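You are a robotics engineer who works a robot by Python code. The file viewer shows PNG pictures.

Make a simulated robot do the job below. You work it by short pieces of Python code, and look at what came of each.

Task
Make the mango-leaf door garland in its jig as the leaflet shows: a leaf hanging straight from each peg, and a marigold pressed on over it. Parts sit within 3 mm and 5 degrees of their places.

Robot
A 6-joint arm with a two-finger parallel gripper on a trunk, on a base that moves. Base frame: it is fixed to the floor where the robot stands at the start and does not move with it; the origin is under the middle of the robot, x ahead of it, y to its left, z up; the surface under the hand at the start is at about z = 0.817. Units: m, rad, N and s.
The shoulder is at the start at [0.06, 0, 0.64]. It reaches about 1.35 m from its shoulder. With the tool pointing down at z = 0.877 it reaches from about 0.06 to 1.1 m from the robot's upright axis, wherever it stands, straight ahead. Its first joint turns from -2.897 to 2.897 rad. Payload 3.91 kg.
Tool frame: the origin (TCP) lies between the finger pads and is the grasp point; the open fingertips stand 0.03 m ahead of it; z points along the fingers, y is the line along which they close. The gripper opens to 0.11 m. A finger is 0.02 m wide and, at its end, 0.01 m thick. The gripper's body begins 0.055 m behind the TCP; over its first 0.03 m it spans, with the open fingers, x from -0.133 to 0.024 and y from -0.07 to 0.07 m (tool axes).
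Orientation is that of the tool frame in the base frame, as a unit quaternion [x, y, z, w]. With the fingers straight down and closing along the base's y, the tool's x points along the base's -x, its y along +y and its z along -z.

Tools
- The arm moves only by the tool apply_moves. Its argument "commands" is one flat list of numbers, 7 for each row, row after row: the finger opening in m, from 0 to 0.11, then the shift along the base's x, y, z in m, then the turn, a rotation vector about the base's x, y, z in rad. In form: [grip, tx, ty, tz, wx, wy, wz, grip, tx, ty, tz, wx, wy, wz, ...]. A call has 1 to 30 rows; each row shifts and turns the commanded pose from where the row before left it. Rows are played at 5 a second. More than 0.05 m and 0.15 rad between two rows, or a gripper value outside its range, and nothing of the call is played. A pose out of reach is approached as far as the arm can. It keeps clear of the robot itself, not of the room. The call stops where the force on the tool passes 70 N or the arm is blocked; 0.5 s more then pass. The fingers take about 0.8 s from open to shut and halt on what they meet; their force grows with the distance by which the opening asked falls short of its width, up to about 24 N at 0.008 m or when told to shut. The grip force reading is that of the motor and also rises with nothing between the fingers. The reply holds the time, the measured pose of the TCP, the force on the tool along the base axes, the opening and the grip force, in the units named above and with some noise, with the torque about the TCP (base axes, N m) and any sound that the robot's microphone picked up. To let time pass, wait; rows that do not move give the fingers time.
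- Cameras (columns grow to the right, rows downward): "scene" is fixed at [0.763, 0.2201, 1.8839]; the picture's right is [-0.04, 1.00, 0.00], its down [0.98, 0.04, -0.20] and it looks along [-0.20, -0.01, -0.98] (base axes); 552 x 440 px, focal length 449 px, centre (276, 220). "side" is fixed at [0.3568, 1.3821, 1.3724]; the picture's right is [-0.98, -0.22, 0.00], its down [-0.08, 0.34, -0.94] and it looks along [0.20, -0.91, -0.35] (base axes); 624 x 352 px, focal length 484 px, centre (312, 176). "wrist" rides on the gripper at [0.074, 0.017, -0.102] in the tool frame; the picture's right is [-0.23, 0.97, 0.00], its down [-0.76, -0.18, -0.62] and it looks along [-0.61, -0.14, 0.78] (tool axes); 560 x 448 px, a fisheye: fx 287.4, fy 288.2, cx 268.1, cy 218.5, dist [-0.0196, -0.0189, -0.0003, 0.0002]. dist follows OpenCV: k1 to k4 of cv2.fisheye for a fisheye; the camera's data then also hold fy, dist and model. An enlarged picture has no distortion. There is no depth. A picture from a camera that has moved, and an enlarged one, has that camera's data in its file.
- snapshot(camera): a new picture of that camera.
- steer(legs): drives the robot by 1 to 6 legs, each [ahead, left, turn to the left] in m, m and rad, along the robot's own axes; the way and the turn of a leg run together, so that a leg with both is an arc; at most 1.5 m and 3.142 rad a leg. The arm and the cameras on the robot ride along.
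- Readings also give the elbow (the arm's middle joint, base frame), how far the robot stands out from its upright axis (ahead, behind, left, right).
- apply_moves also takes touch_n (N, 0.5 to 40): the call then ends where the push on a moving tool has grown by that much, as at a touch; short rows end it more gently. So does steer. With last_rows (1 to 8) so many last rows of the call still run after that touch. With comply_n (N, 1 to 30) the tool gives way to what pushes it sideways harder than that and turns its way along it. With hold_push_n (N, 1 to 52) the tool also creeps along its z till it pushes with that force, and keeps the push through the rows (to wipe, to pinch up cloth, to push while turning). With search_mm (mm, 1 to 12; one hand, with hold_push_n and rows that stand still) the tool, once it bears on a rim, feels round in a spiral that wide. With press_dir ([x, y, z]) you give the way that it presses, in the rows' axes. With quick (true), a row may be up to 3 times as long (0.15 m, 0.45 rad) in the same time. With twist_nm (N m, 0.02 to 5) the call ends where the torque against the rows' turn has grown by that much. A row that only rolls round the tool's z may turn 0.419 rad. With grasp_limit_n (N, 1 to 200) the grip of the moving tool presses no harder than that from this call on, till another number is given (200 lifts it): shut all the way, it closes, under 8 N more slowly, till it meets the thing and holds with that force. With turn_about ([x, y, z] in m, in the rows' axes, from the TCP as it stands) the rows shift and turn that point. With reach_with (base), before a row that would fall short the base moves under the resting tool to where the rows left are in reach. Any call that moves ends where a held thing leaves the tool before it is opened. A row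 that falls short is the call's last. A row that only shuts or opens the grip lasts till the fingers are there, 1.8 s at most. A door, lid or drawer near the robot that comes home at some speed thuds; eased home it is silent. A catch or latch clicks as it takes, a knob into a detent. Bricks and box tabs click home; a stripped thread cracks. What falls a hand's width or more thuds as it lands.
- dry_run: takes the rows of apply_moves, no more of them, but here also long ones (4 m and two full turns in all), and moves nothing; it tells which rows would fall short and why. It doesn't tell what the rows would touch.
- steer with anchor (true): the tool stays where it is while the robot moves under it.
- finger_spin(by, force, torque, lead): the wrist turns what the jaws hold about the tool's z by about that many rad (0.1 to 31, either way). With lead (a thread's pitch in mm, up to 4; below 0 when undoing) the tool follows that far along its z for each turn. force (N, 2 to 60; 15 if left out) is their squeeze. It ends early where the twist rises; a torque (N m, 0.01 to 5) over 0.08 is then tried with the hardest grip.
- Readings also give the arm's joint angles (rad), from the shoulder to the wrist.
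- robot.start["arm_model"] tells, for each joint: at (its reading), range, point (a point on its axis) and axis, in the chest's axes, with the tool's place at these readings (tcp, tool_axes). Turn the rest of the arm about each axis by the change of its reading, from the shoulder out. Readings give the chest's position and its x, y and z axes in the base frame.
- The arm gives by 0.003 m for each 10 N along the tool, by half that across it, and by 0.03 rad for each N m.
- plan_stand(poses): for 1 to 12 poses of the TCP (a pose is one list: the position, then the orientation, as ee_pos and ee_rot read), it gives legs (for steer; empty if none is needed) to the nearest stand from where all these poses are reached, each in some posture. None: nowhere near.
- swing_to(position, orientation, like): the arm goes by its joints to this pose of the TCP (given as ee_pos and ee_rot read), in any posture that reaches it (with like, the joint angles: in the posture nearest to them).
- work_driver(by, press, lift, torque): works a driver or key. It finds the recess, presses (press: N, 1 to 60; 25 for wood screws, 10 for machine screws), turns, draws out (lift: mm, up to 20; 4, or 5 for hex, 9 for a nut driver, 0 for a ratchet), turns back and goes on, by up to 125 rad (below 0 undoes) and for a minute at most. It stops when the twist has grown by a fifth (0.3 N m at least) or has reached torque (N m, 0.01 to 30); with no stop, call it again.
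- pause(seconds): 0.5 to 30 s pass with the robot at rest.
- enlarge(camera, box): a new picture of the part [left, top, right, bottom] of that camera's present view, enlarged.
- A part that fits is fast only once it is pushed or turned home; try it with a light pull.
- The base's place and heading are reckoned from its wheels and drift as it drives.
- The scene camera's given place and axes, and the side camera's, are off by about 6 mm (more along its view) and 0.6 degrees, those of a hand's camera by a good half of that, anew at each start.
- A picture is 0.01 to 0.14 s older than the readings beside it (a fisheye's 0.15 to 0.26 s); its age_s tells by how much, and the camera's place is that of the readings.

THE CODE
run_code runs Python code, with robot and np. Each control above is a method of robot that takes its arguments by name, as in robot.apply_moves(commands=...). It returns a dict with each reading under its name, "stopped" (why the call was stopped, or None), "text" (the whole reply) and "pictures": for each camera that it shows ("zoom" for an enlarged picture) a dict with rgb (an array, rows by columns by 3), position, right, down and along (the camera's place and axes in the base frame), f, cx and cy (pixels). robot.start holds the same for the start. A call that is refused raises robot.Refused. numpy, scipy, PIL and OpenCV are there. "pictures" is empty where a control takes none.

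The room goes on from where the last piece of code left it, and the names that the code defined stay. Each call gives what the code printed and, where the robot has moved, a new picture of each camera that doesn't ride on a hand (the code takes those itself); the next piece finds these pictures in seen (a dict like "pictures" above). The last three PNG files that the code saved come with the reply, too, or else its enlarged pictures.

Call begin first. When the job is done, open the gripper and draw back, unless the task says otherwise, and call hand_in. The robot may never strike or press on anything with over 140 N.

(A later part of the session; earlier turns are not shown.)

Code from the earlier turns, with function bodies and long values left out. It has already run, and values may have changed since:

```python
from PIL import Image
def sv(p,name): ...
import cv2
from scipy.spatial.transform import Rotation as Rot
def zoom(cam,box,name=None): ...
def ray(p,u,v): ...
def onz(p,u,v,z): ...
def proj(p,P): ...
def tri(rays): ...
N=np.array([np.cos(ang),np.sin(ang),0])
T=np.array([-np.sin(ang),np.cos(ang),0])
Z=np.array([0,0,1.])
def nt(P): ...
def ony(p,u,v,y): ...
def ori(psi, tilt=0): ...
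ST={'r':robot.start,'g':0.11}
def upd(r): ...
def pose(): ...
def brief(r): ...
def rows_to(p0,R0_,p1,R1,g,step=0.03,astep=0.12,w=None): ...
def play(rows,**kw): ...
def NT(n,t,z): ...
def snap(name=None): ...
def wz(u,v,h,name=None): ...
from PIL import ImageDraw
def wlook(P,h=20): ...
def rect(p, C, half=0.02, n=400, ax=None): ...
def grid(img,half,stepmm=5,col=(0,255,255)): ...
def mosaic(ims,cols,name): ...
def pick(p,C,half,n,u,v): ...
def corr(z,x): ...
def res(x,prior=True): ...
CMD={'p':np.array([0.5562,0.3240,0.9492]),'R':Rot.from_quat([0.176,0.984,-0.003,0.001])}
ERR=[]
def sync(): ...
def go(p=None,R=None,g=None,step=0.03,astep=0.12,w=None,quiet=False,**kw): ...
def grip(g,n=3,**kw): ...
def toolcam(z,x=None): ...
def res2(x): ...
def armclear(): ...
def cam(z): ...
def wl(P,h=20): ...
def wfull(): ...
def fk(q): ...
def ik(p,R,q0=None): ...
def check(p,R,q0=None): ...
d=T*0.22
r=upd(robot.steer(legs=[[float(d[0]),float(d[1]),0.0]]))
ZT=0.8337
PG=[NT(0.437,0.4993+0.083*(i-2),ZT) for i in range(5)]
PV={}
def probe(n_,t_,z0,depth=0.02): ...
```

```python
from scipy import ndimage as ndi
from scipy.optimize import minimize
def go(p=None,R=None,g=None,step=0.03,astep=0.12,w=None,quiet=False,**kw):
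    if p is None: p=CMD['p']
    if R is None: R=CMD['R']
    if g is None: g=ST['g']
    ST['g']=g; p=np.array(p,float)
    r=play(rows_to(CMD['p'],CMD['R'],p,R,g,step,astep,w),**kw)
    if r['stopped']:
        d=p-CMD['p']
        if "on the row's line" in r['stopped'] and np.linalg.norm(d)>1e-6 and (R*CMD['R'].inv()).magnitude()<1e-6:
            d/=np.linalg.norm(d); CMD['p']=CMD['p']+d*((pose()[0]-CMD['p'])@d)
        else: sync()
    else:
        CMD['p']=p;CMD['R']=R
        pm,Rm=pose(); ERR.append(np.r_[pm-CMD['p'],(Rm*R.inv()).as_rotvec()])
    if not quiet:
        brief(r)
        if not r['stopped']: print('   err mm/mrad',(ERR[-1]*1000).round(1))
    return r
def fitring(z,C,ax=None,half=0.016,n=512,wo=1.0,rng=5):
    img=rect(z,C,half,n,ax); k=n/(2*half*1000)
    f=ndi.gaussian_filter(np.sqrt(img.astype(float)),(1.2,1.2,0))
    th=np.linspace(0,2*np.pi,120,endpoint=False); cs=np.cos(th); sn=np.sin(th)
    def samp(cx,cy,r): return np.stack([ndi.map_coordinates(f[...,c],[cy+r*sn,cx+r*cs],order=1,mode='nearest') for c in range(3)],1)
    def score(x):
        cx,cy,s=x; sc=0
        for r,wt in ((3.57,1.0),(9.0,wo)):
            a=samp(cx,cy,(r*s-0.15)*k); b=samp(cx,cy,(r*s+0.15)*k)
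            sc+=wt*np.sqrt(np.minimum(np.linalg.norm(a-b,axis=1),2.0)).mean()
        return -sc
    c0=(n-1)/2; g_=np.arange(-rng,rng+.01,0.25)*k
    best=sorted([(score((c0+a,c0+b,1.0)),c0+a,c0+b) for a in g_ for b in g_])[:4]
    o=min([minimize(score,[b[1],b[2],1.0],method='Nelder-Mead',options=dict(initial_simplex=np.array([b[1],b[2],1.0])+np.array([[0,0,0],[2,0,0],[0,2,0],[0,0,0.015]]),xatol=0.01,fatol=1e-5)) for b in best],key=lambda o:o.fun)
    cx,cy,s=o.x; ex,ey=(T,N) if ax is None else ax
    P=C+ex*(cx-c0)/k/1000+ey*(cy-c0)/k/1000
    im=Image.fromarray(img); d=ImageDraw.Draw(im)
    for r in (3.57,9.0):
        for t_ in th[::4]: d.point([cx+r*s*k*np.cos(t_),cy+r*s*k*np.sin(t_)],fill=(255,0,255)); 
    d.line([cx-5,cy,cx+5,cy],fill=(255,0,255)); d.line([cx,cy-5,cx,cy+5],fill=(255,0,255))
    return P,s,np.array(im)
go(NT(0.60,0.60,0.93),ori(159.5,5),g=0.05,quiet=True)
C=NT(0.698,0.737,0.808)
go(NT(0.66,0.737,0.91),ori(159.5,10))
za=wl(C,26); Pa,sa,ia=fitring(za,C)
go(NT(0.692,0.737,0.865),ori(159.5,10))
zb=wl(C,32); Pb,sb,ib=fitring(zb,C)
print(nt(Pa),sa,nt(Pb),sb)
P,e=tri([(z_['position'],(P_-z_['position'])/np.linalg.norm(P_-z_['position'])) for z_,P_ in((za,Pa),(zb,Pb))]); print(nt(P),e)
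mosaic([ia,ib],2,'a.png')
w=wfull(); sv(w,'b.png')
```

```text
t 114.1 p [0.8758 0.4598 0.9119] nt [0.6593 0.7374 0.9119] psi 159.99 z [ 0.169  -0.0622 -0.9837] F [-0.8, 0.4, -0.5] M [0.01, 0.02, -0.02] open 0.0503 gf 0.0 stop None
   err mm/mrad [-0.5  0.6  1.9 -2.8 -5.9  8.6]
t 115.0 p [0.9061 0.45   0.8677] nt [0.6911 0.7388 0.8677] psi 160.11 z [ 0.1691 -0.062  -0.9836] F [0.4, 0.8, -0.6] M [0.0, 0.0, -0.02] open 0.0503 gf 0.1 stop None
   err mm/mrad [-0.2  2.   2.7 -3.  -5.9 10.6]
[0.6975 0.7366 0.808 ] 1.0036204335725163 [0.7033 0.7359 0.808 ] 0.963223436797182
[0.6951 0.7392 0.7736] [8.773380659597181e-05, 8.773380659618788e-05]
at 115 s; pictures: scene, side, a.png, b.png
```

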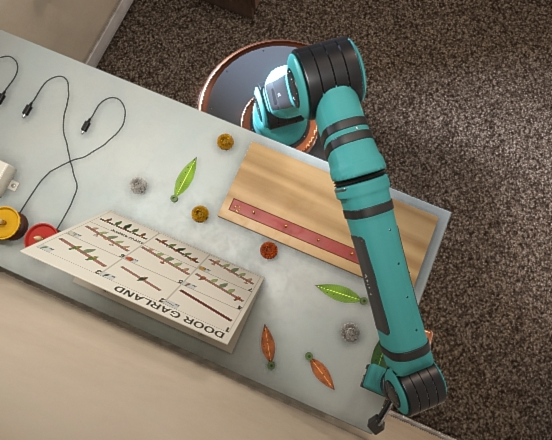

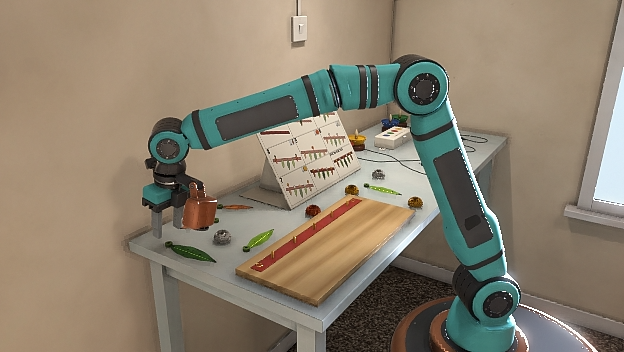

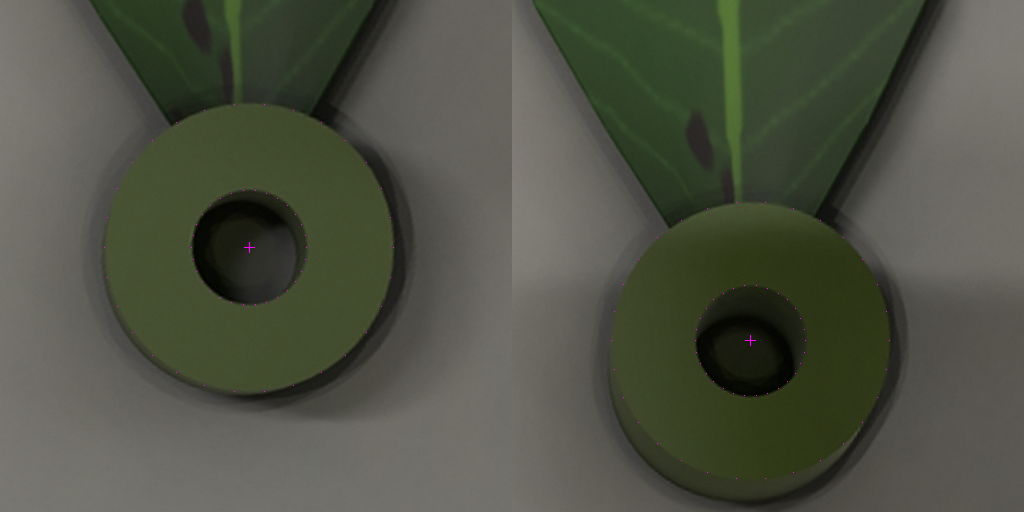

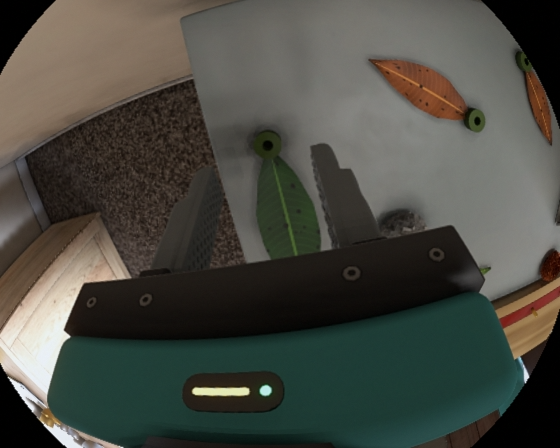

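```python
def wl(P,h=20,wait=0.6):
    if wait: upd(robot.pause(seconds=wait))
    z=wlook(P,h); z['cmd']=CMD['p'].copy(); return cam(z)
def wfull(wait=0.6):
    if wait: upd(robot.pause(seconds=wait))
    z=dict(snap()); z['ee']=pose(); z['cmd']=CMD['p'].copy(); return cam(z)
zb=wl(C,32); Pb,sb,ib=fitring(zb,C); brief(ST['r']); print(nt(Pb),sb)
go(NT(0.65,0.737,0.93),ori(159.5,10))
za=wl(C,26); Pa,sa,ia=fitring(za,C); print(nt(Pa),sa); brief(ST['r'])
zl=wl(C-N*0.07,90,0)
Cl=Pa-N*0.07; Cl[2]=0.803
mosaic([ib,grid(rect(zl,Cl,0.09,512),0.09,10)],2,'a.png')
```

```text
t 115.6 p [0.9064 0.4498 0.8673] nt [0.6915 0.7387 0.8673] psi 160.11 z [ 0.171  -0.0623 -0.9833] F [0.5, 0.3, 0.0] M [0.0, 0.0, -0.02] open 0.0503 gf 0.1 stop None
[0.6978 0.7362 0.808 ] 0.9934885753475697
t 116.8 p [0.8665 0.4635 0.9303] nt [0.6493 0.7376 0.9303] psi 160.11 z [ 0.171  -0.0623 -0.9833] F [-0.3, 0.5, 0.1] M [0.02, -0.02, 0.0] open 0.0503 gf 0.1 stop None
   err mm/mrad [-0.4  0.8  0.3 -3.3 -7.8 10.6]
[0.6976 0.7359 0.808 ] 1.0089017574432835
t 117.4 p [0.8664 0.4635 0.9303] nt [0.6492 0.7376 0.9303] psi 160.11 z [ 0.171  -0.0623 -0.9833] F [0.3, -0.6, 0.0] M [-0.04, 0.02, -0.01] open 0.0503 gf 0.1 stop None
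at 117 s; pictures: scene, side, a.png
```

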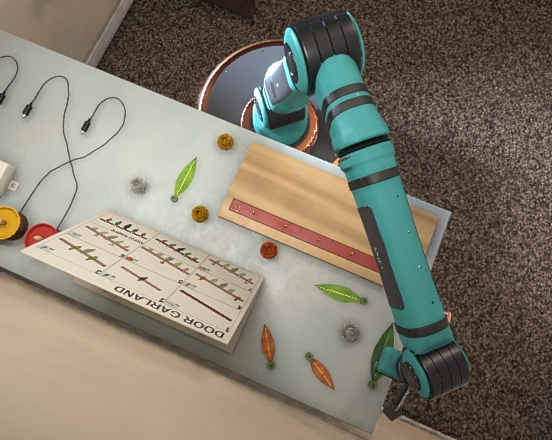

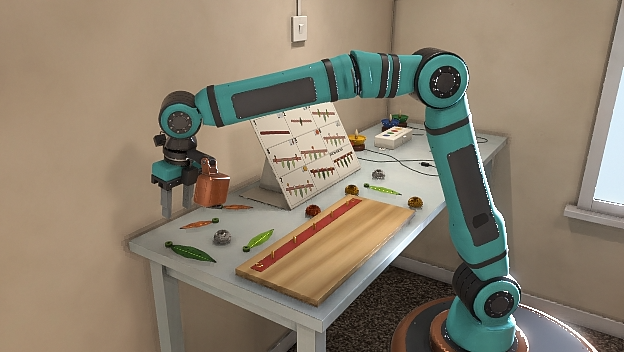

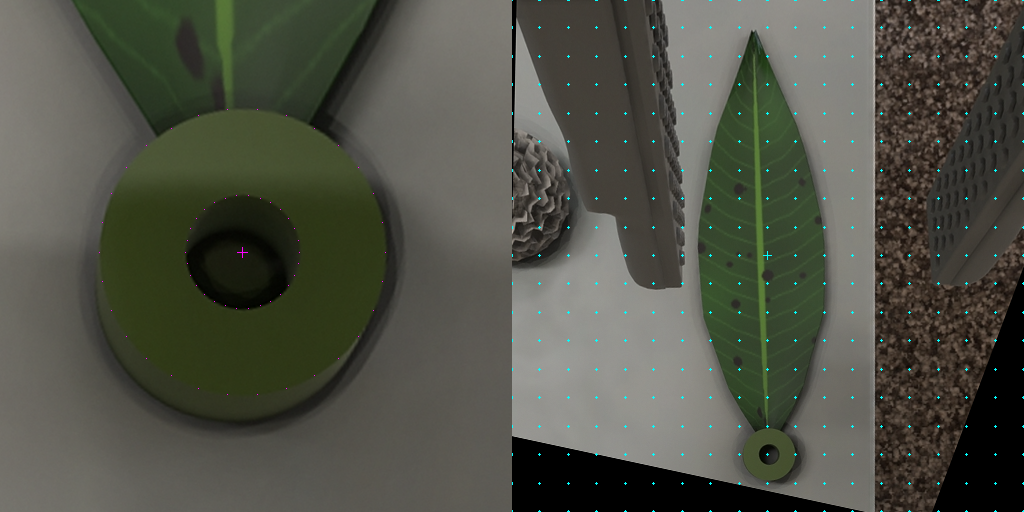

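```python
CMD['R']=Rot.from_rotvec([-0.002,-0.005,0.006])*CMD['R']; CMD['p']=CMD['p']+np.array([0,0.0005,0.0005])
ZTAB=0.799
def grasp_pose(C,psi,tilt,gap=0.0012,zs=ZTAB):
    R=ori(psi,tilt); a=np.radians(abs(tilt))
    p=np.array(C,float)-R.apply([-0.001*np.sign(tilt),0,0.026]); p[2]=zs+gap+0.03*np.cos(a)+0.01*np.sin(a)
    return p,R
C=NT(0.6977,0.7361,0.808)
gp,gR=grasp_pose(C,161.5,10)
go(gp+Z*0.03,gR,g=0.036)
go(gp+Z*0.012,gR,step=0.01)
def ring_in_tool(z,P): return z['tR'].inv().apply(P-z['tp'])
z=wl(C,45); P,s_,im=fitring(z,C); print(nt(P),s_,ring_in_tool(z,P-Z*0.0+Z*0.012)); brief(ST['r'])
mosaic([im,cv2.resize(z['rgb'],(512,512))],2,'a.png')
```

```text
t 118.7 p [0.9076 0.447  0.8609] nt [0.6936 0.7365 0.8609] psi 161.53 z [ 0.1653 -0.0511 -0.9849] F [-0.7, 0.3, -0.6] M [-0.02, -0.01, -0.03] open 0.036 gf 0.1 stop None
   err mm/mrad [-0.4  0.7 -0.6  3.9 -0.6  0.5]
t 120.0 p [0.9083 0.4465 0.8446] nt [0.6944 0.7363 0.8446] psi 161.53 z [ 0.1653 -0.0511 -0.9849] F [-0.4, 0.3, -0.4] M [0.03, 0.02, -0.03] open 0.036 gf 0.1 stop None
   err mm/mrad [ 0.3  0.2  1.1  3.9 -0.6  0.5]
[0.6981 0.7365 0.808 ] 0.9957659637174747 [-0.0003 -0.0002  0.0243]
t 120.6 p [0.9083 0.4465 0.8447] nt [0.6944 0.7363 0.8447] psi 161.53 z [ 0.1653 -0.0511 -0.9849] F [-0.5, -1.1, -0.3] M [-0.03, 0.0, 0.01] open 0.036 gf 0.0 stop None
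at 121 s; pictures: scene, side, a.png
```

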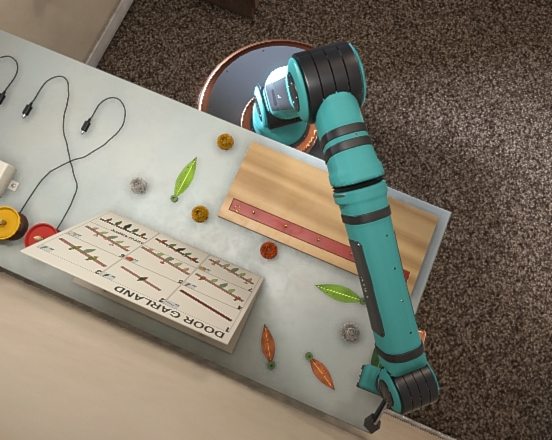

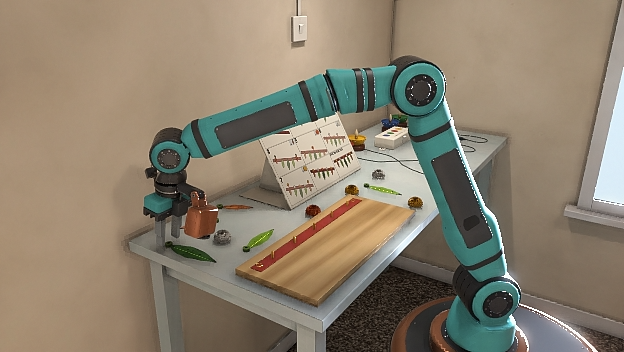

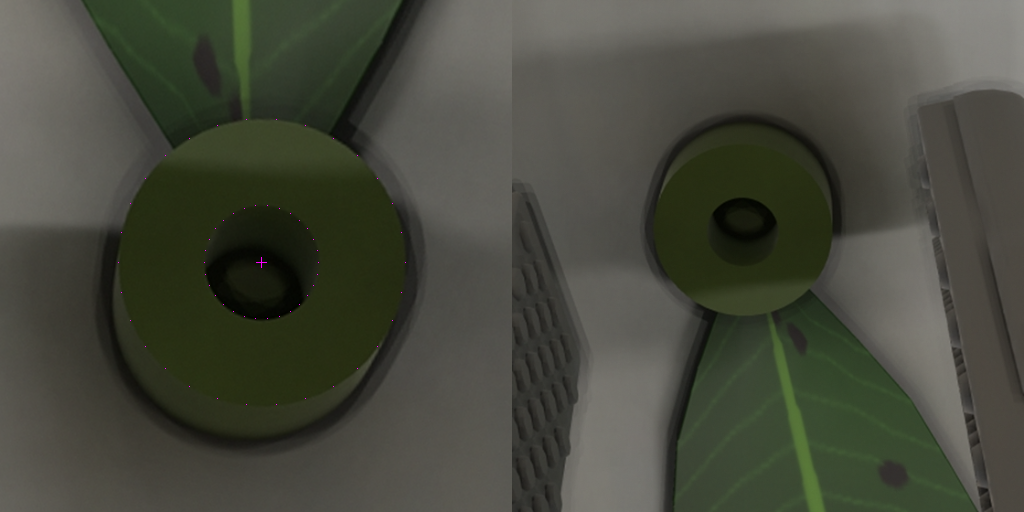

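```python
r=go(gp-Z*0.003,step=0.001,touch_n=2.5)
go(CMD['p']+Z*0.001)
grip(0.0,6,grasp_limit_n=15)
z=wl(C,45); P,s_,im=fitring(z,C); print(nt(P),s_,ring_in_tool(z,P)); brief(ST['r'])
HOLD={'ring':ring_in_tool(z,P),'R':z['tR'],'cmdp':CMD['p'].copy(),'cmdR':CMD['R']}
go(CMD['p']+Z*0.03,step=0.005)
C2=P+Z*0.03
z2=wl(C2,45); P2,s2_,im2=fitring(z2,C2); print(nt(P2),s2_,ring_in_tool(z2,P2)); brief(ST['r'])
mosaic([im,im2,cv2.resize(z['rgb'],(512,512)),cv2.resize(z2['rgb'],(512,512))],2,'a.png')
zs=zoom('side',[135,205,235,275],'b.png')
```

```text
t 124.0 p [0.9077 0.4464 0.8321] nt [0.6939 0.736  0.8321] psi 161.53 z [ 0.1653 -0.0511 -0.9849] F [0.7, 0.9, 1.5] M [-0.04, 0.03, -0.01] open 0.0362 gf 0.1 stop None
   err mm/mrad [-0.3  0.1  3.6  3.9 -0.6  0.5]
t 124.4 p [0.9077 0.4463 0.8321] nt [0.6939 0.7359 0.8321] psi 161.53 z [ 0.1653 -0.0511 -0.9849] F [0.3, 0.8, 2.6] M [0.02, 0.02, -0.02] open 0.0357 gf 0.1 stop None
   err mm/mrad [-0.3  0.   2.6  3.9 -0.6  0.5]
t 126.6 p [0.9082 0.4462 0.8325] nt [0.6944 0.736  0.8325] psi 161.41 z [ 0.1614 -0.0507 -0.9856] F [0.7, -0.2, -0.9] M [0.0, 0.0, 0.0] open 0.0173 gf 14.0 stop None
[0.6966 0.7359 0.808 ] 1.002074120478318 [-0.0015  0.0002  0.0236]
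t 127.2 p [0.9082 0.4461 0.8325] nt [0.6945 0.7359 0.8325] psi 161.41 z [ 0.1614 -0.0507 -0.9856] F [0.0, 0.4, -0.2] M [0.0, -0.02, -0.02] open 0.0173 gf 13.5 stop None
t 129.0 p [0.907  0.4462 0.8606] nt [0.6933 0.7356 0.8606] psi 161.53 z [ 0.1615 -0.0505 -0.9856] F [-0.9, -0.2, 0.2] M [0.04, 0.02, -0.02] open 0.0173 gf 14.0 stop None
   err mm/mrad [-1.  -0.1  1.1  4.6  3.3  0.5]
[0.6967 0.7356 0.838 ] 0.993623304119301 [-0.0009  0.0002  0.0226]
t 129.6 p [0.9071 0.4462 0.8605] nt [0.6934 0.7356 0.8605] psi 161.41 z [ 0.1614 -0.0507 -0.9856] F [0.4, 0.4, -0.3] M [-0.02, 0.01, -0.02] open 0.0173 gf 13.9 stop None
at 130 s; pictures: scene, side, a.png, b.png
```

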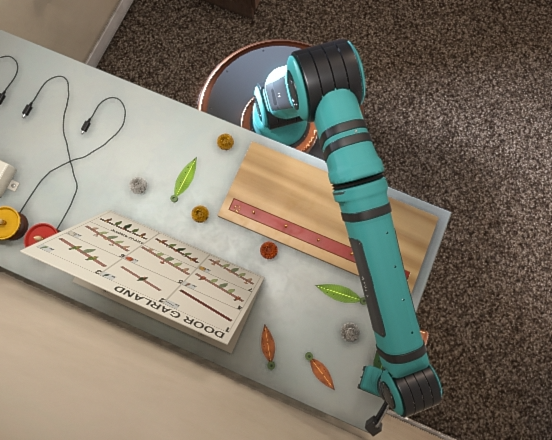

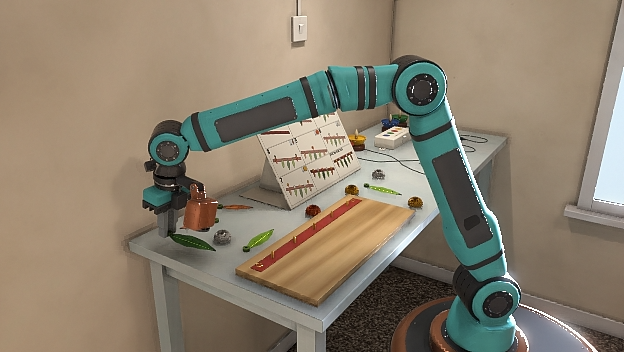

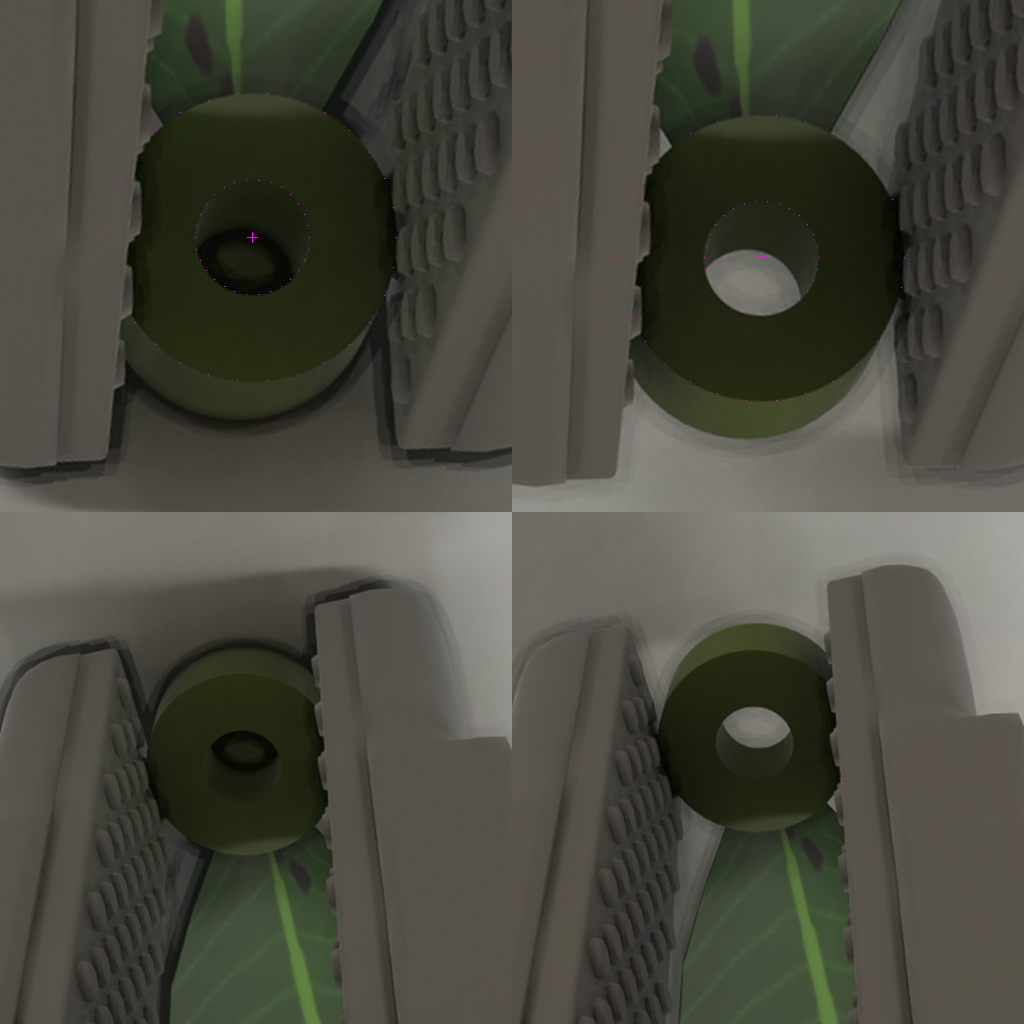

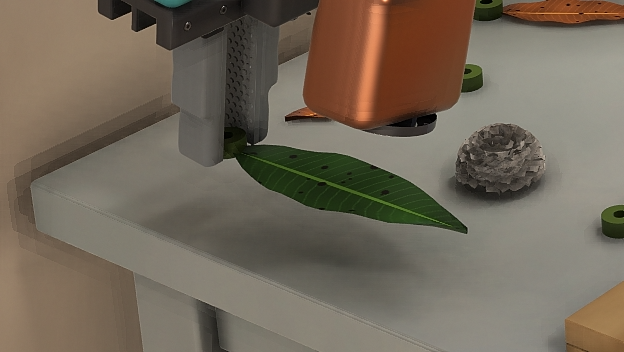

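```python
RH=0.0075
ringT=np.array([-0.001,0.0002,0.0233])
def tcp_for(Ptop,R,rt): return Ptop-R.apply(rt)
go(CMD['p']+Z*0.05-N*0.02,quiet=True)
Rp=ori(159.5,10)
pp=tcp_for(PG[2]+Z*(RH+0.004)-N*0.018,Rp,ringT)
go(np.array([pp[0],pp[1],0.92]),Rp,quiet=True)
go(pp,Rp,step=0.015)
def look_align(peg,rt,name='a.png',h=50):
    Cg=CMD['p']+CMD['R'].apply(rt)
    z=wl((Cg+peg)/2,h)
    Cg=z['tp']+z['tR'].apply(rt)
    P,s_,im=fitring(z,Cg)
    print('ring top',nt(P),'scale %.3f'%s_,'in tool',ring_in_tool(z,P)); brief(ST['r'])
    mosaic([im,grid(rect(z,peg,0.016,512),0.016)],2,name)
    return z,P
z,P=look_align(PG[2],ringT)
zs=zoom('side',[255,205,355,275],'b.png')
```

```text
t 135.7 p [0.5636 0.318  0.8705] nt [0.4165 0.4952 0.8705] psi 159.68 z [ 0.1621 -0.0554 -0.9852] F [-0.1, -0.3, 0.2] M [0.02, -0.01, 0.0] open 0.0173 gf 14.0 stop None
   err mm/mrad [-0.8 -0.1  2.2  5.   0.8  3.1]
ring top [0.42   0.4949 0.8464] scale 0.996 in tool [-0.0013  0.0002  0.0232]
t 136.3 p [0.5636 0.318  0.8704] nt [0.4165 0.4952 0.8704] psi 159.68 z [ 0.1621 -0.0554 -0.9852] F [0.4, -0.6, -0.7] M [0.03, 0.01, 0.0] open 0.0173 gf 13.7 stop None
at 136 s; pictures: scene, side, a.png, b.png
```

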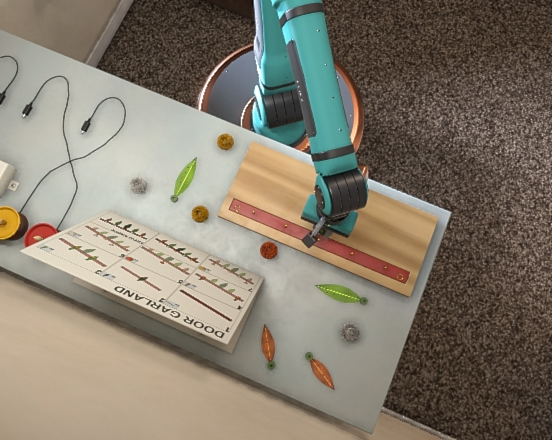

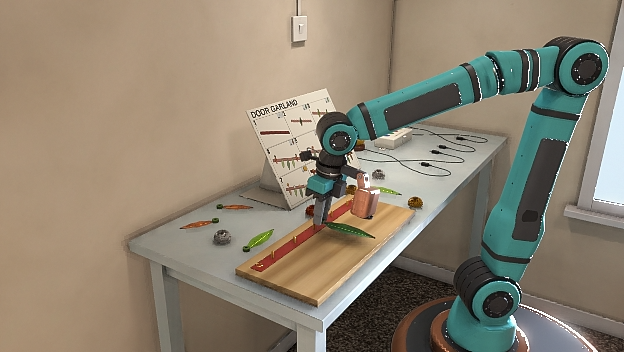

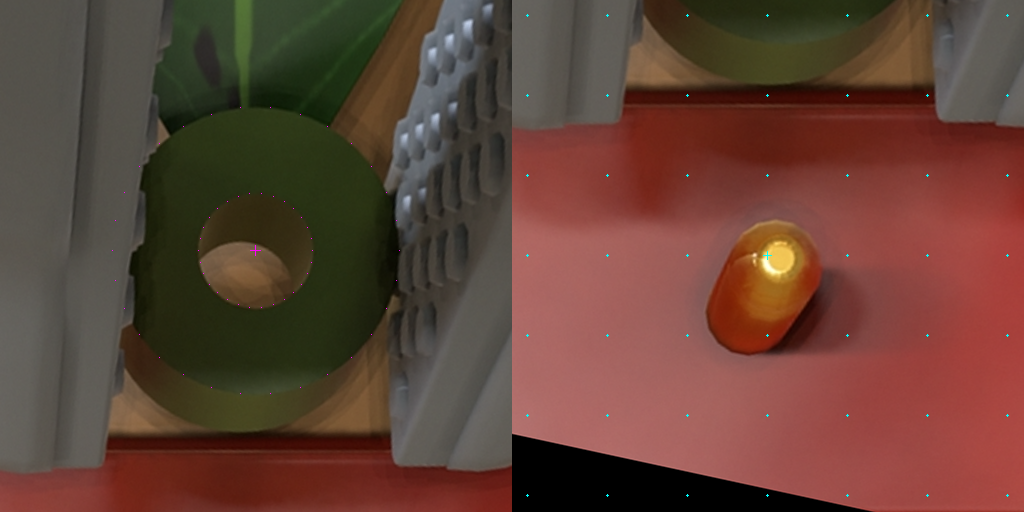

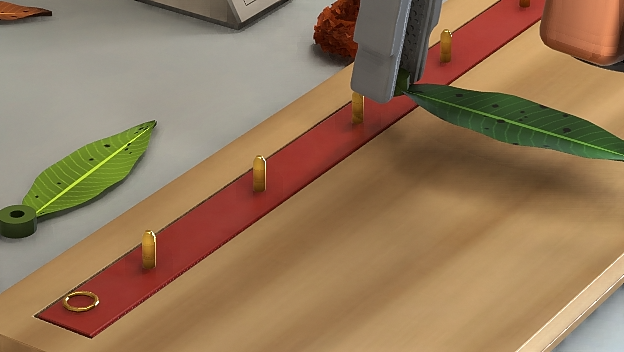

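```python
pk=pick(z,PG[2],0.016,512,267,258); d=pk-P; d[2]=0; print(nt(d))
go(CMD['p']+d,step=0.01)
go(CMD['p']-Z*0.004,step=0.002,touch_n=3)
z,P=look_align(PG[2],ringT,h=35)
```

```text
[0.0184 0.0012 0.    ]
t 137.1 p [0.5809 0.311  0.8704] nt [0.4352 0.4947 0.8704] psi 159.68 z [ 0.1621 -0.0554 -0.9852] F [-0.5, 0.6, 0.3] M [-0.04, -0.02, -0.02] open 0.0173 gf 14.3 stop None
   err mm/mrad [-1.2 -1.8  2.1  5.   0.8  3.1]
t 138.2 p [0.5813 0.3125 0.8661] nt [0.435  0.4963 0.8661] psi 159.68 z [ 0.1621 -0.0554 -0.9852] F [-0.4, 0.8, -0.5] M [0.0, 0.03, 0.01] open 0.0173 gf 13.9 stop None
   err mm/mrad [-0.8 -0.3  1.8  5.   0.8  3.1]
ring top [0.4381 0.4963 0.8426] scale 0.997 in tool [-0.0013  0.0002  0.0232]
t 138.8 p [0.581  0.3127 0.8662] nt [0.4347 0.4964 0.8662] psi 159.68 z [ 0.1621 -0.0554 -0.9852] F [0.4, 0.1, 0.4] M [-0.01, -0.04, 0.03] open 0.0173 gf 13.5 stop None
at 139 s; pictures: scene, side, a.png
```

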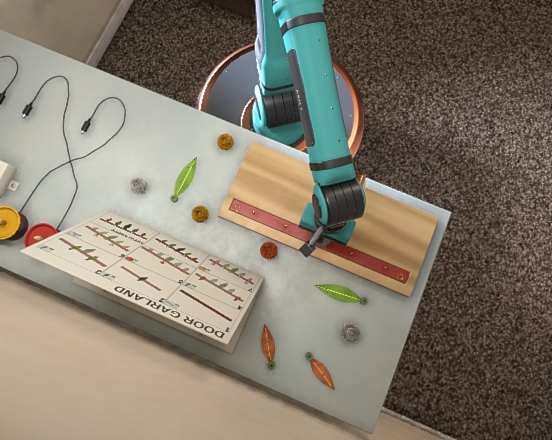

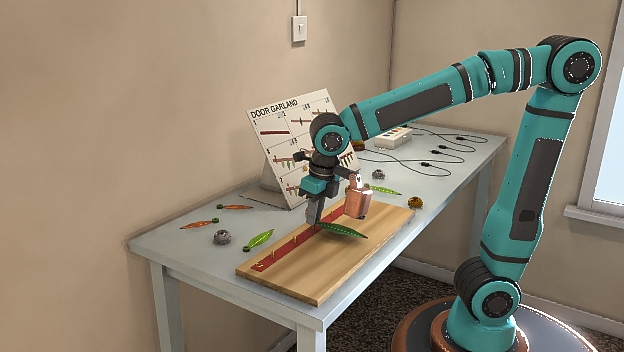

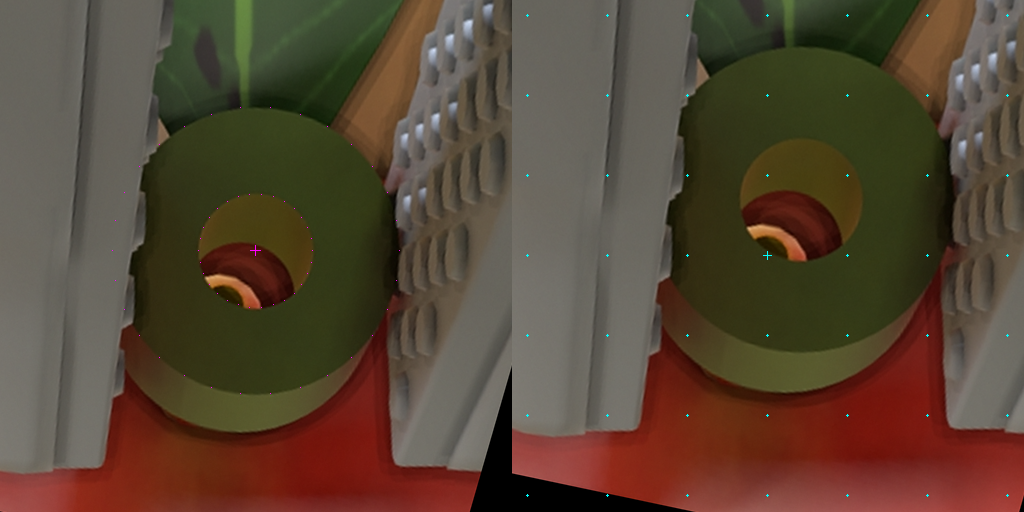

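```python
go(CMD['p']+NT(0.0003,-0.0008,0))
r=go(CMD['p']-Z*0.008,step=0.001,touch_n=3)
if not r['stopped']:
    r=go(CMD['p']-Z*0.014,step=0.001,touch_n=3)
z,P=look_align(PG[2],ringT,h=35)
zs=zoom('side',[280,205,380,275],'b.png')
```

```text
t 139.4 p [0.5821 0.3106 0.8655] nt [0.4365 0.4948 0.8655] psi 159.68 z [ 0.1621 -0.0554 -0.9852] F [0.5, 1.1, -0.2] M [0.02, -0.02, -0.02] open 0.0173 gf 13.7 stop None
   err mm/mrad [ 0.  -1.3  1.2  5.   0.8  3.1]
t 141.7 p [0.5811 0.3108 0.859 ] nt [0.4355 0.4946 0.859 ] psi 159.68 z [ 0.1621 -0.0554 -0.9852] F [0.7, -0.1, -0.6] M [0.03, 0.04, 0.01] open 0.0173 gf 13.7 stop None
   err mm/mrad [-1.  -1.1  2.7  5.   0.8  3.1]
STOP stopped in row 14: the force on the tool changed by as much as was asked; the commanded pose now lies on the row's line, as far along as the tool got
t 145.1 p [0.5809 0.3113 0.8493] nt [0.4351 0.495  0.8493] psi 159.68 z [ 0.1621 -0.0554 -0.9852] F [0.0, -0.5, -0.4] M [-0.01, 0.0, -0.04] open 0.0173 gf 13.6 stop stopped in row 14: the force on the tool changed by as much as was asked; the commanded pose now lies on the row's line, as far along as the tool got
ring top [0.4383 0.4954 0.826 ] scale 0.995 in tool [-0.0013  0.0002  0.0233]
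t 145.7 p [0.5808 0.3113 0.8493] nt [0.435  0.495  0.8493] psi 159.68 z [ 0.1621 -0.0554 -0.9852] F [0.5, 0.9, 0.0] M [-0.02, 0.01, 0.0] open 0.0173 gf 13.5 stop None
at 146 s; pictures: scene, side, a.png, b.png
```

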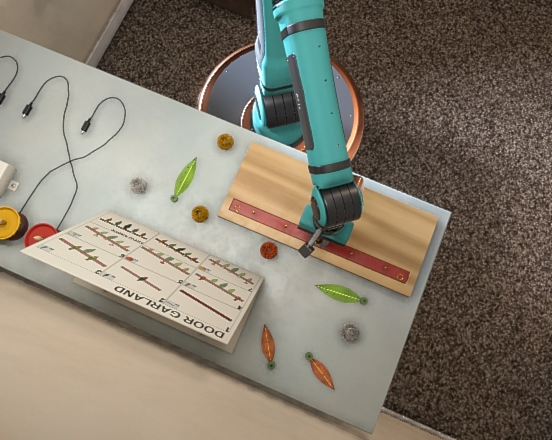

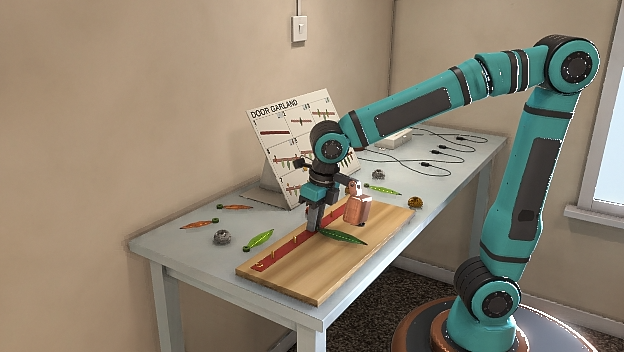

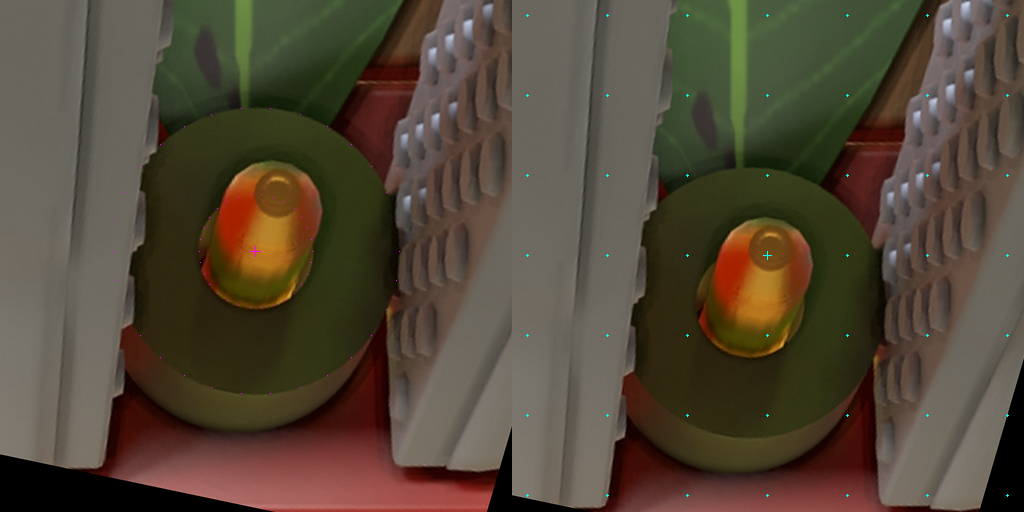

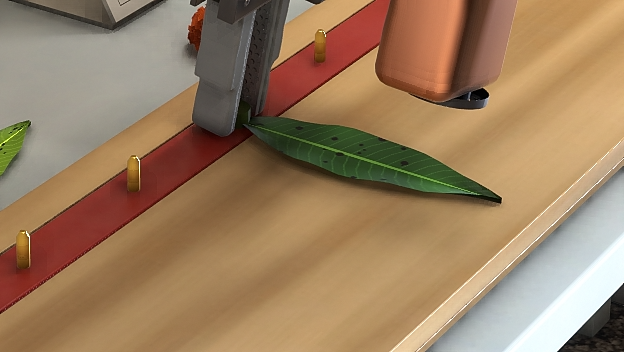

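```python
grip(0.034,4)
go(CMD['p']+Z*0.03,step=0.01,g=0.034)
go(NT(0.39,0.4954,0.95),ori(159.5,10),g=0.08)
zl=wl(PG[2]-N*0.07-Z*0.015,90)
Cl=PG[2]-N*0.07; Cl[2]=0.820
mosaic([grid(rect(zl,Cl,0.09,720),0.09,10)],1,'a.png')
```

```text
t 146.8 p [0.5807 0.3114 0.8477] nt [0.4349 0.495  0.8477] psi 159.68 z [ 0.1621 -0.0554 -0.9852] F [-0.2, -0.2, -0.1] M [-0.01, 0.04, -0.02] open 0.0341 gf 0.0 stop None
t 148.1 p [0.58   0.3117 0.879 ] nt [0.4341 0.4951 0.879 ] psi 159.68 z [ 0.1621 -0.0554 -0.9852] F [0.7, -0.2, 0.6] M [0.02, 0.0, -0.02] open 0.0341 gf 0.0 stop None
   err mm/mrad [-2.1 -0.2 -0.3  5.   0.8  3.1]
t 149.2 p [0.5381 0.3267 0.9481] nt [0.3896 0.4945 0.9481] psi 159.67 z [ 0.1598 -0.057  -0.9855] F [0.5, 0.5, -0.3] M [0.0, -0.02, 0.01] open 0.0802 gf 0.0 stop None
   err mm/mrad [-0.7 -0.7 -1.9  3.4  3.1  2.9]
at 150 s; pictures: scene, side, a.png
```

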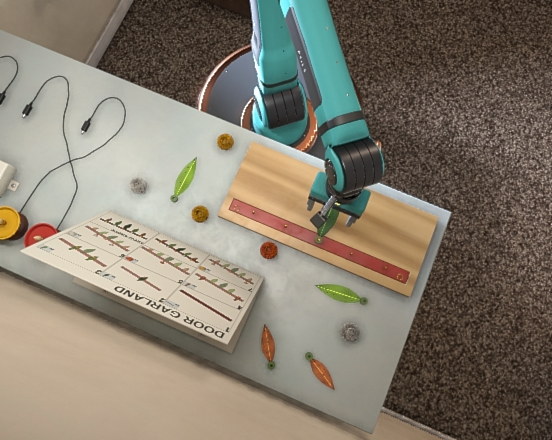

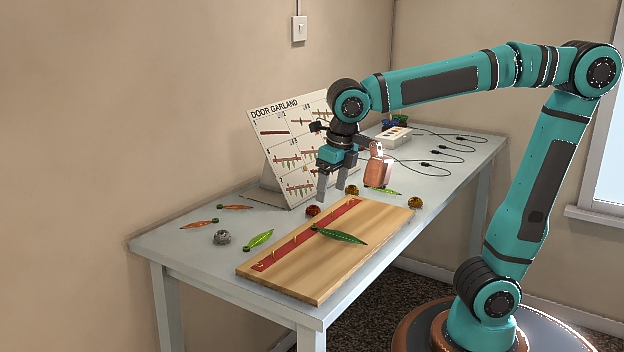

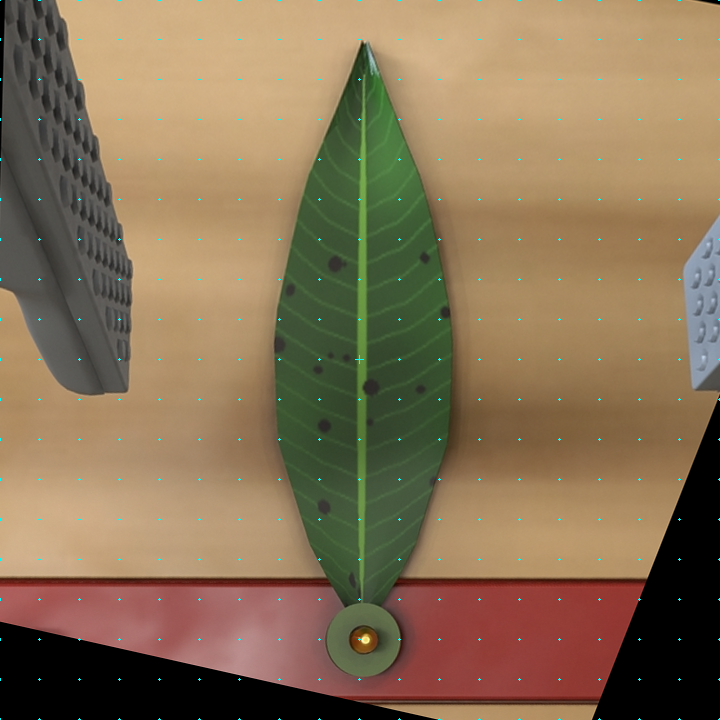

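```python
CMD['p']=CMD['p']+np.array([-0.001,-0.0005,-0.0005]); CMD['R']=Rot.from_rotvec([0.003,0.001,0.001])*CMD['R']
C=NT(0.529,0.652,0.8075)
go(NT(0.529,0.652,0.93),ori(73.6),g=0.08)
def survey(C,dirdeg,L=0.06,name='a.png',h=80):
    dv=np.array([np.cos(np.radians(dirdeg)),np.sin(np.radians(dirdeg)),0])
    za=wl(C,26); Pa,sa,ia=fitring(za,C,rng=8); print('ring',nt(Pa),'scale %.3f'%sa)
    Cl=Pa+dv*L; Cl[2]=C[2]-0.005
    zl=wl(Cl,h,0)
    mosaic([ia,grid(rect(zl,Cl,0.08,512),0.08,10)],2,name)
    return Pa,zl,Cl
Pa,zl,Cl=survey(C,253.6)
w=wfull(0); sv(w,'b.png')
```

```text
t 153.0 p [0.724  0.4259 0.9307] nt [0.529  0.6525 0.9307] psi 73.33 z [ 0.0032 -0.0076 -1.    ] F [0.0, -0.4, -0.2] M [-0.03, -0.03, 0.03] open 0.0802 gf 0.1 stop None
   err mm/mrad [ 0.2  0.4  0.7 -7.6 -3.2 -4.8]
ring [0.5279 0.6501 0.8075] scale 1.002
at 154 s; pictures: scene, side, a.png, b.png
```

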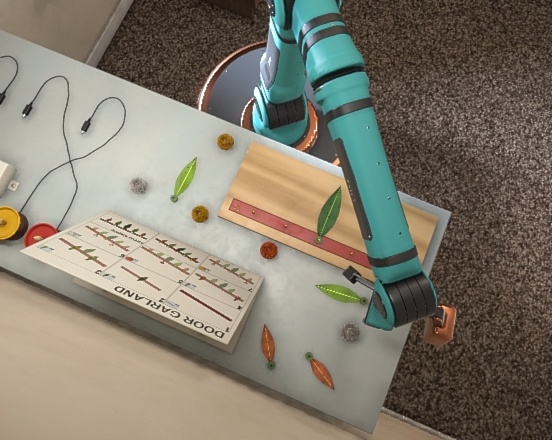

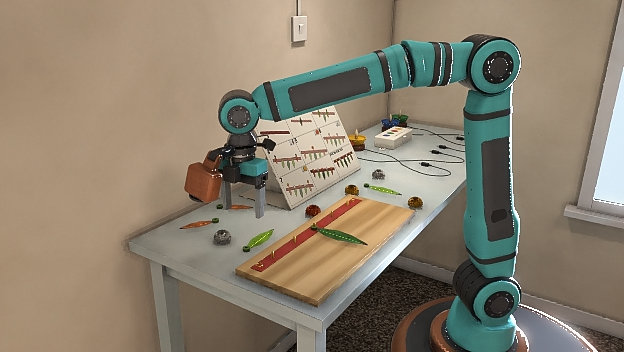

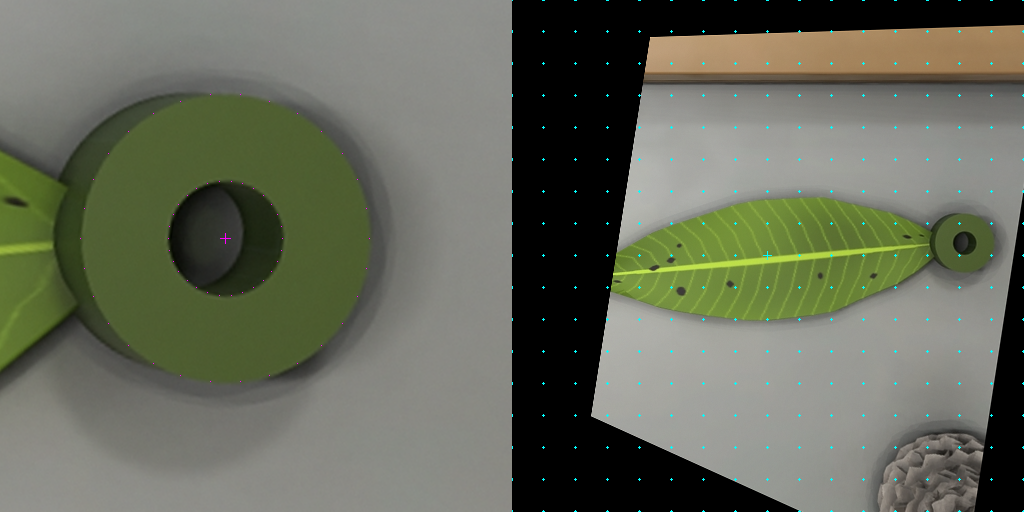

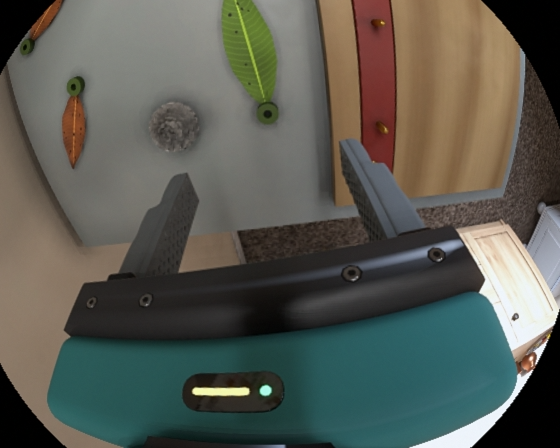

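```python
def pick_leaf(C,psi,tilt,g0=0.036):
    gp,gR=grasp_pose(C,psi,tilt,gap=0.0018)
    go(gp+Z*0.035,gR,g=g0,quiet=True)
    go(gp+Z*0.012,gR,step=0.01,quiet=True)
    z=wl(C,45); P,s_,im=fitring(z,C); brief(ST['r'])
    # where the ring lies against the tool in this very picture
    want=z['tp']+z['tR'].apply([-0.001*np.sign(tilt),0,0.026]); d=P-want; d[2]=0
    dz=(gp[2]+0.012)-z['tp'][2]
    print('ring',nt(P),'scale %.3f'%s_,'correction',nt(d)*1000,'dz',dz*1000)
    if np.linalg.norm(d)>0.004: raise Exception('ring not where expected')
    go(CMD['p']+d,quiet=True)
    r=go(CMD['p']-Z*(0.012+0.003-dz),step=0.001,touch_n=2.5)
    go(CMD['p']+Z*(0.0006 if r['stopped'] else 0.003),quiet=True)
    grip(0.0,6,grasp_limit_n=15)
    z=wl(C,45); P,s_,im=fitring(z,C); rt=ring_in_tool(z,P); print(nt(P),s_,rt)
    go(CMD['p']+Z*0.03,step=0.005,quiet=True)
    z2=wl(P+Z*0.03,45); P2,s2_,im2=fitring(z2,z2['tp']+z2['tR'].apply(rt)); rt2=ring_in_tool(z2,P2); print(nt(P2),s2_,rt2); brief(ST['r'])
    mosaic([im,im2],2,'a.png')
    return rt2
ringT=pick_leaf(Pa,74.7,0)
```

```text
t 156.9 p [0.722  0.427  0.8425] nt [0.5267 0.6528 0.8425] psi 74.63 z [ 0.002 -0.006 -1.   ] F [-0.7, 0.2, 0.5] M [-0.03, 0.01, 0.03] open 0.0362 gf 0.1 stop None
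ring [0.5282 0.6501 0.8075] scale 1.004 correction [ 0.2161 -1.1964  0.    ] dz 0.4000424216258347
STOP stopped in row 15: the force on the tool changed by as much as was asked; the commanded pose now lies on the row's line, as far along as the tool got
t 161.7 p [0.7236 0.4237 0.8306] nt [0.5294 0.6503 0.8306] psi 74.47 z [ 0.002 -0.006 -1.   ] F [0.8, 1.1, 2.3] M [0.07, 0.01, -0.05] open 0.0361 gf 0.0 stop stopped in row 15: the force on the tool changed by as much as was asked; the commanded pose now lies on the row's line, as far along as the tool got
t 164.1 p [0.7228 0.4224 0.83  ] nt [0.5291 0.6488 0.83  ] psi 74.63 z [-0.0032 -0.0024 -1.    ] F [0.3, 0.4, 0.8] M [-0.01, 0.01, 0.02] open 0.017 gf 14.7 stop None
[0.5285 0.6503 0.8075] 1.002315305847255 [-0.0015  0.0001  0.0235]
[0.5287 0.6501 0.8376] 1.005214255100523 [-0.0015  0.0001  0.0235]
t 167.1 p [0.7227 0.4223 0.8613] nt [0.529  0.6487 0.8613] psi 74.63 z [-0.0004 -0.0028 -1.    ] F [-0.9, 0.6, -0.1] M [0.01, -0.02, 0.0] open 0.017 gf 14.3 stop None
at 167 s; pictures: scene, side, a.png
```

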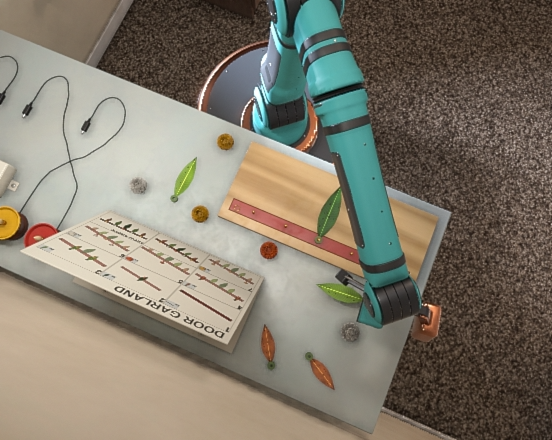

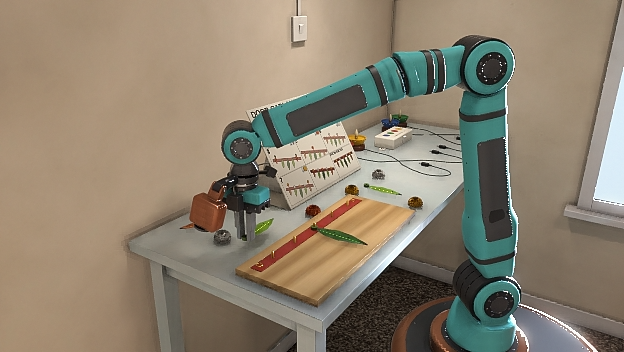

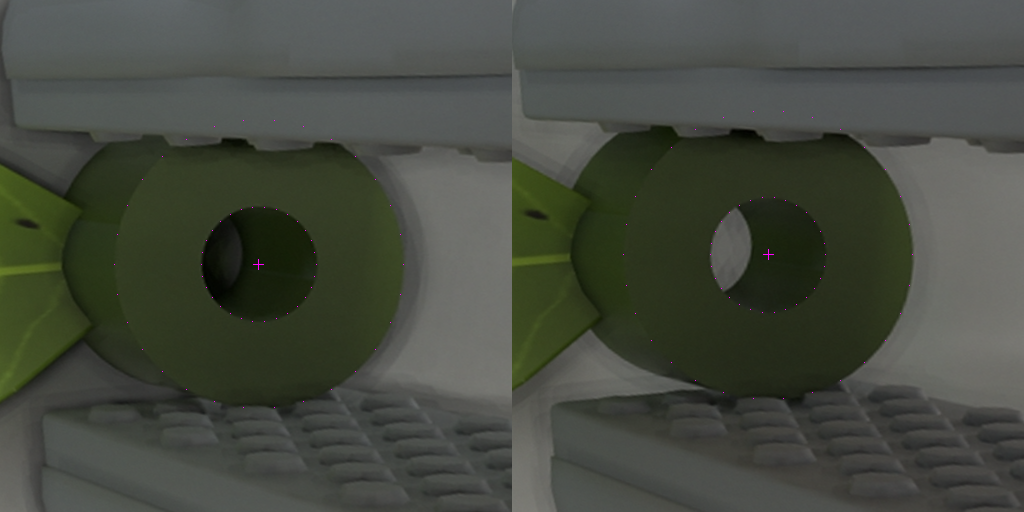

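```python
def hover_leaf(i,Rp,rt,off=0.023,w=None):
    p=CMD['p'].copy(); p[2]=0.91; go(p,quiet=True)
    pp=tcp_for(PG[i]+Z*(RH+0.004)-N*off,Rp,rt)
    go(np.array([pp[0],pp[1],0.91]),Rp,quiet=True,w=w)
    go(pp,Rp,step=0.015)
    return look_align(PG[i],rt)
z,P=hover_leaf(3,ori(-20.5,0),ringT)
sv(wfull(0),'b.png')
```

```text
t 172.5 p [0.5914 0.3995 0.8698] nt [0.414  0.5813 0.8698] psi -20.39 z [-0.0043 -0.0013 -1.    ] F [-0.3, -0.6, -0.6] M [-0.03, -0.02, -0.03] open 0.017 gf 13.8 stop None
   err mm/mrad [ 0.7  0.5  1.1 -1.3  4.3  1.8]
ring top [0.4152 0.5804 0.8453] scale 1.005 in tool [-0.0015  0.0001  0.0235]
t 173.1 p [0.5907 0.3981 0.8689] nt [0.4139 0.5798 0.8689] psi -20.39 z [-0.0043 -0.0013 -1.    ] F [-0.5, 1.0, 0.1] M [0.02, 0.02, 0.0] open 0.017 gf 14.4 stop None
at 173 s; pictures: scene, side, a.png, b.png
```

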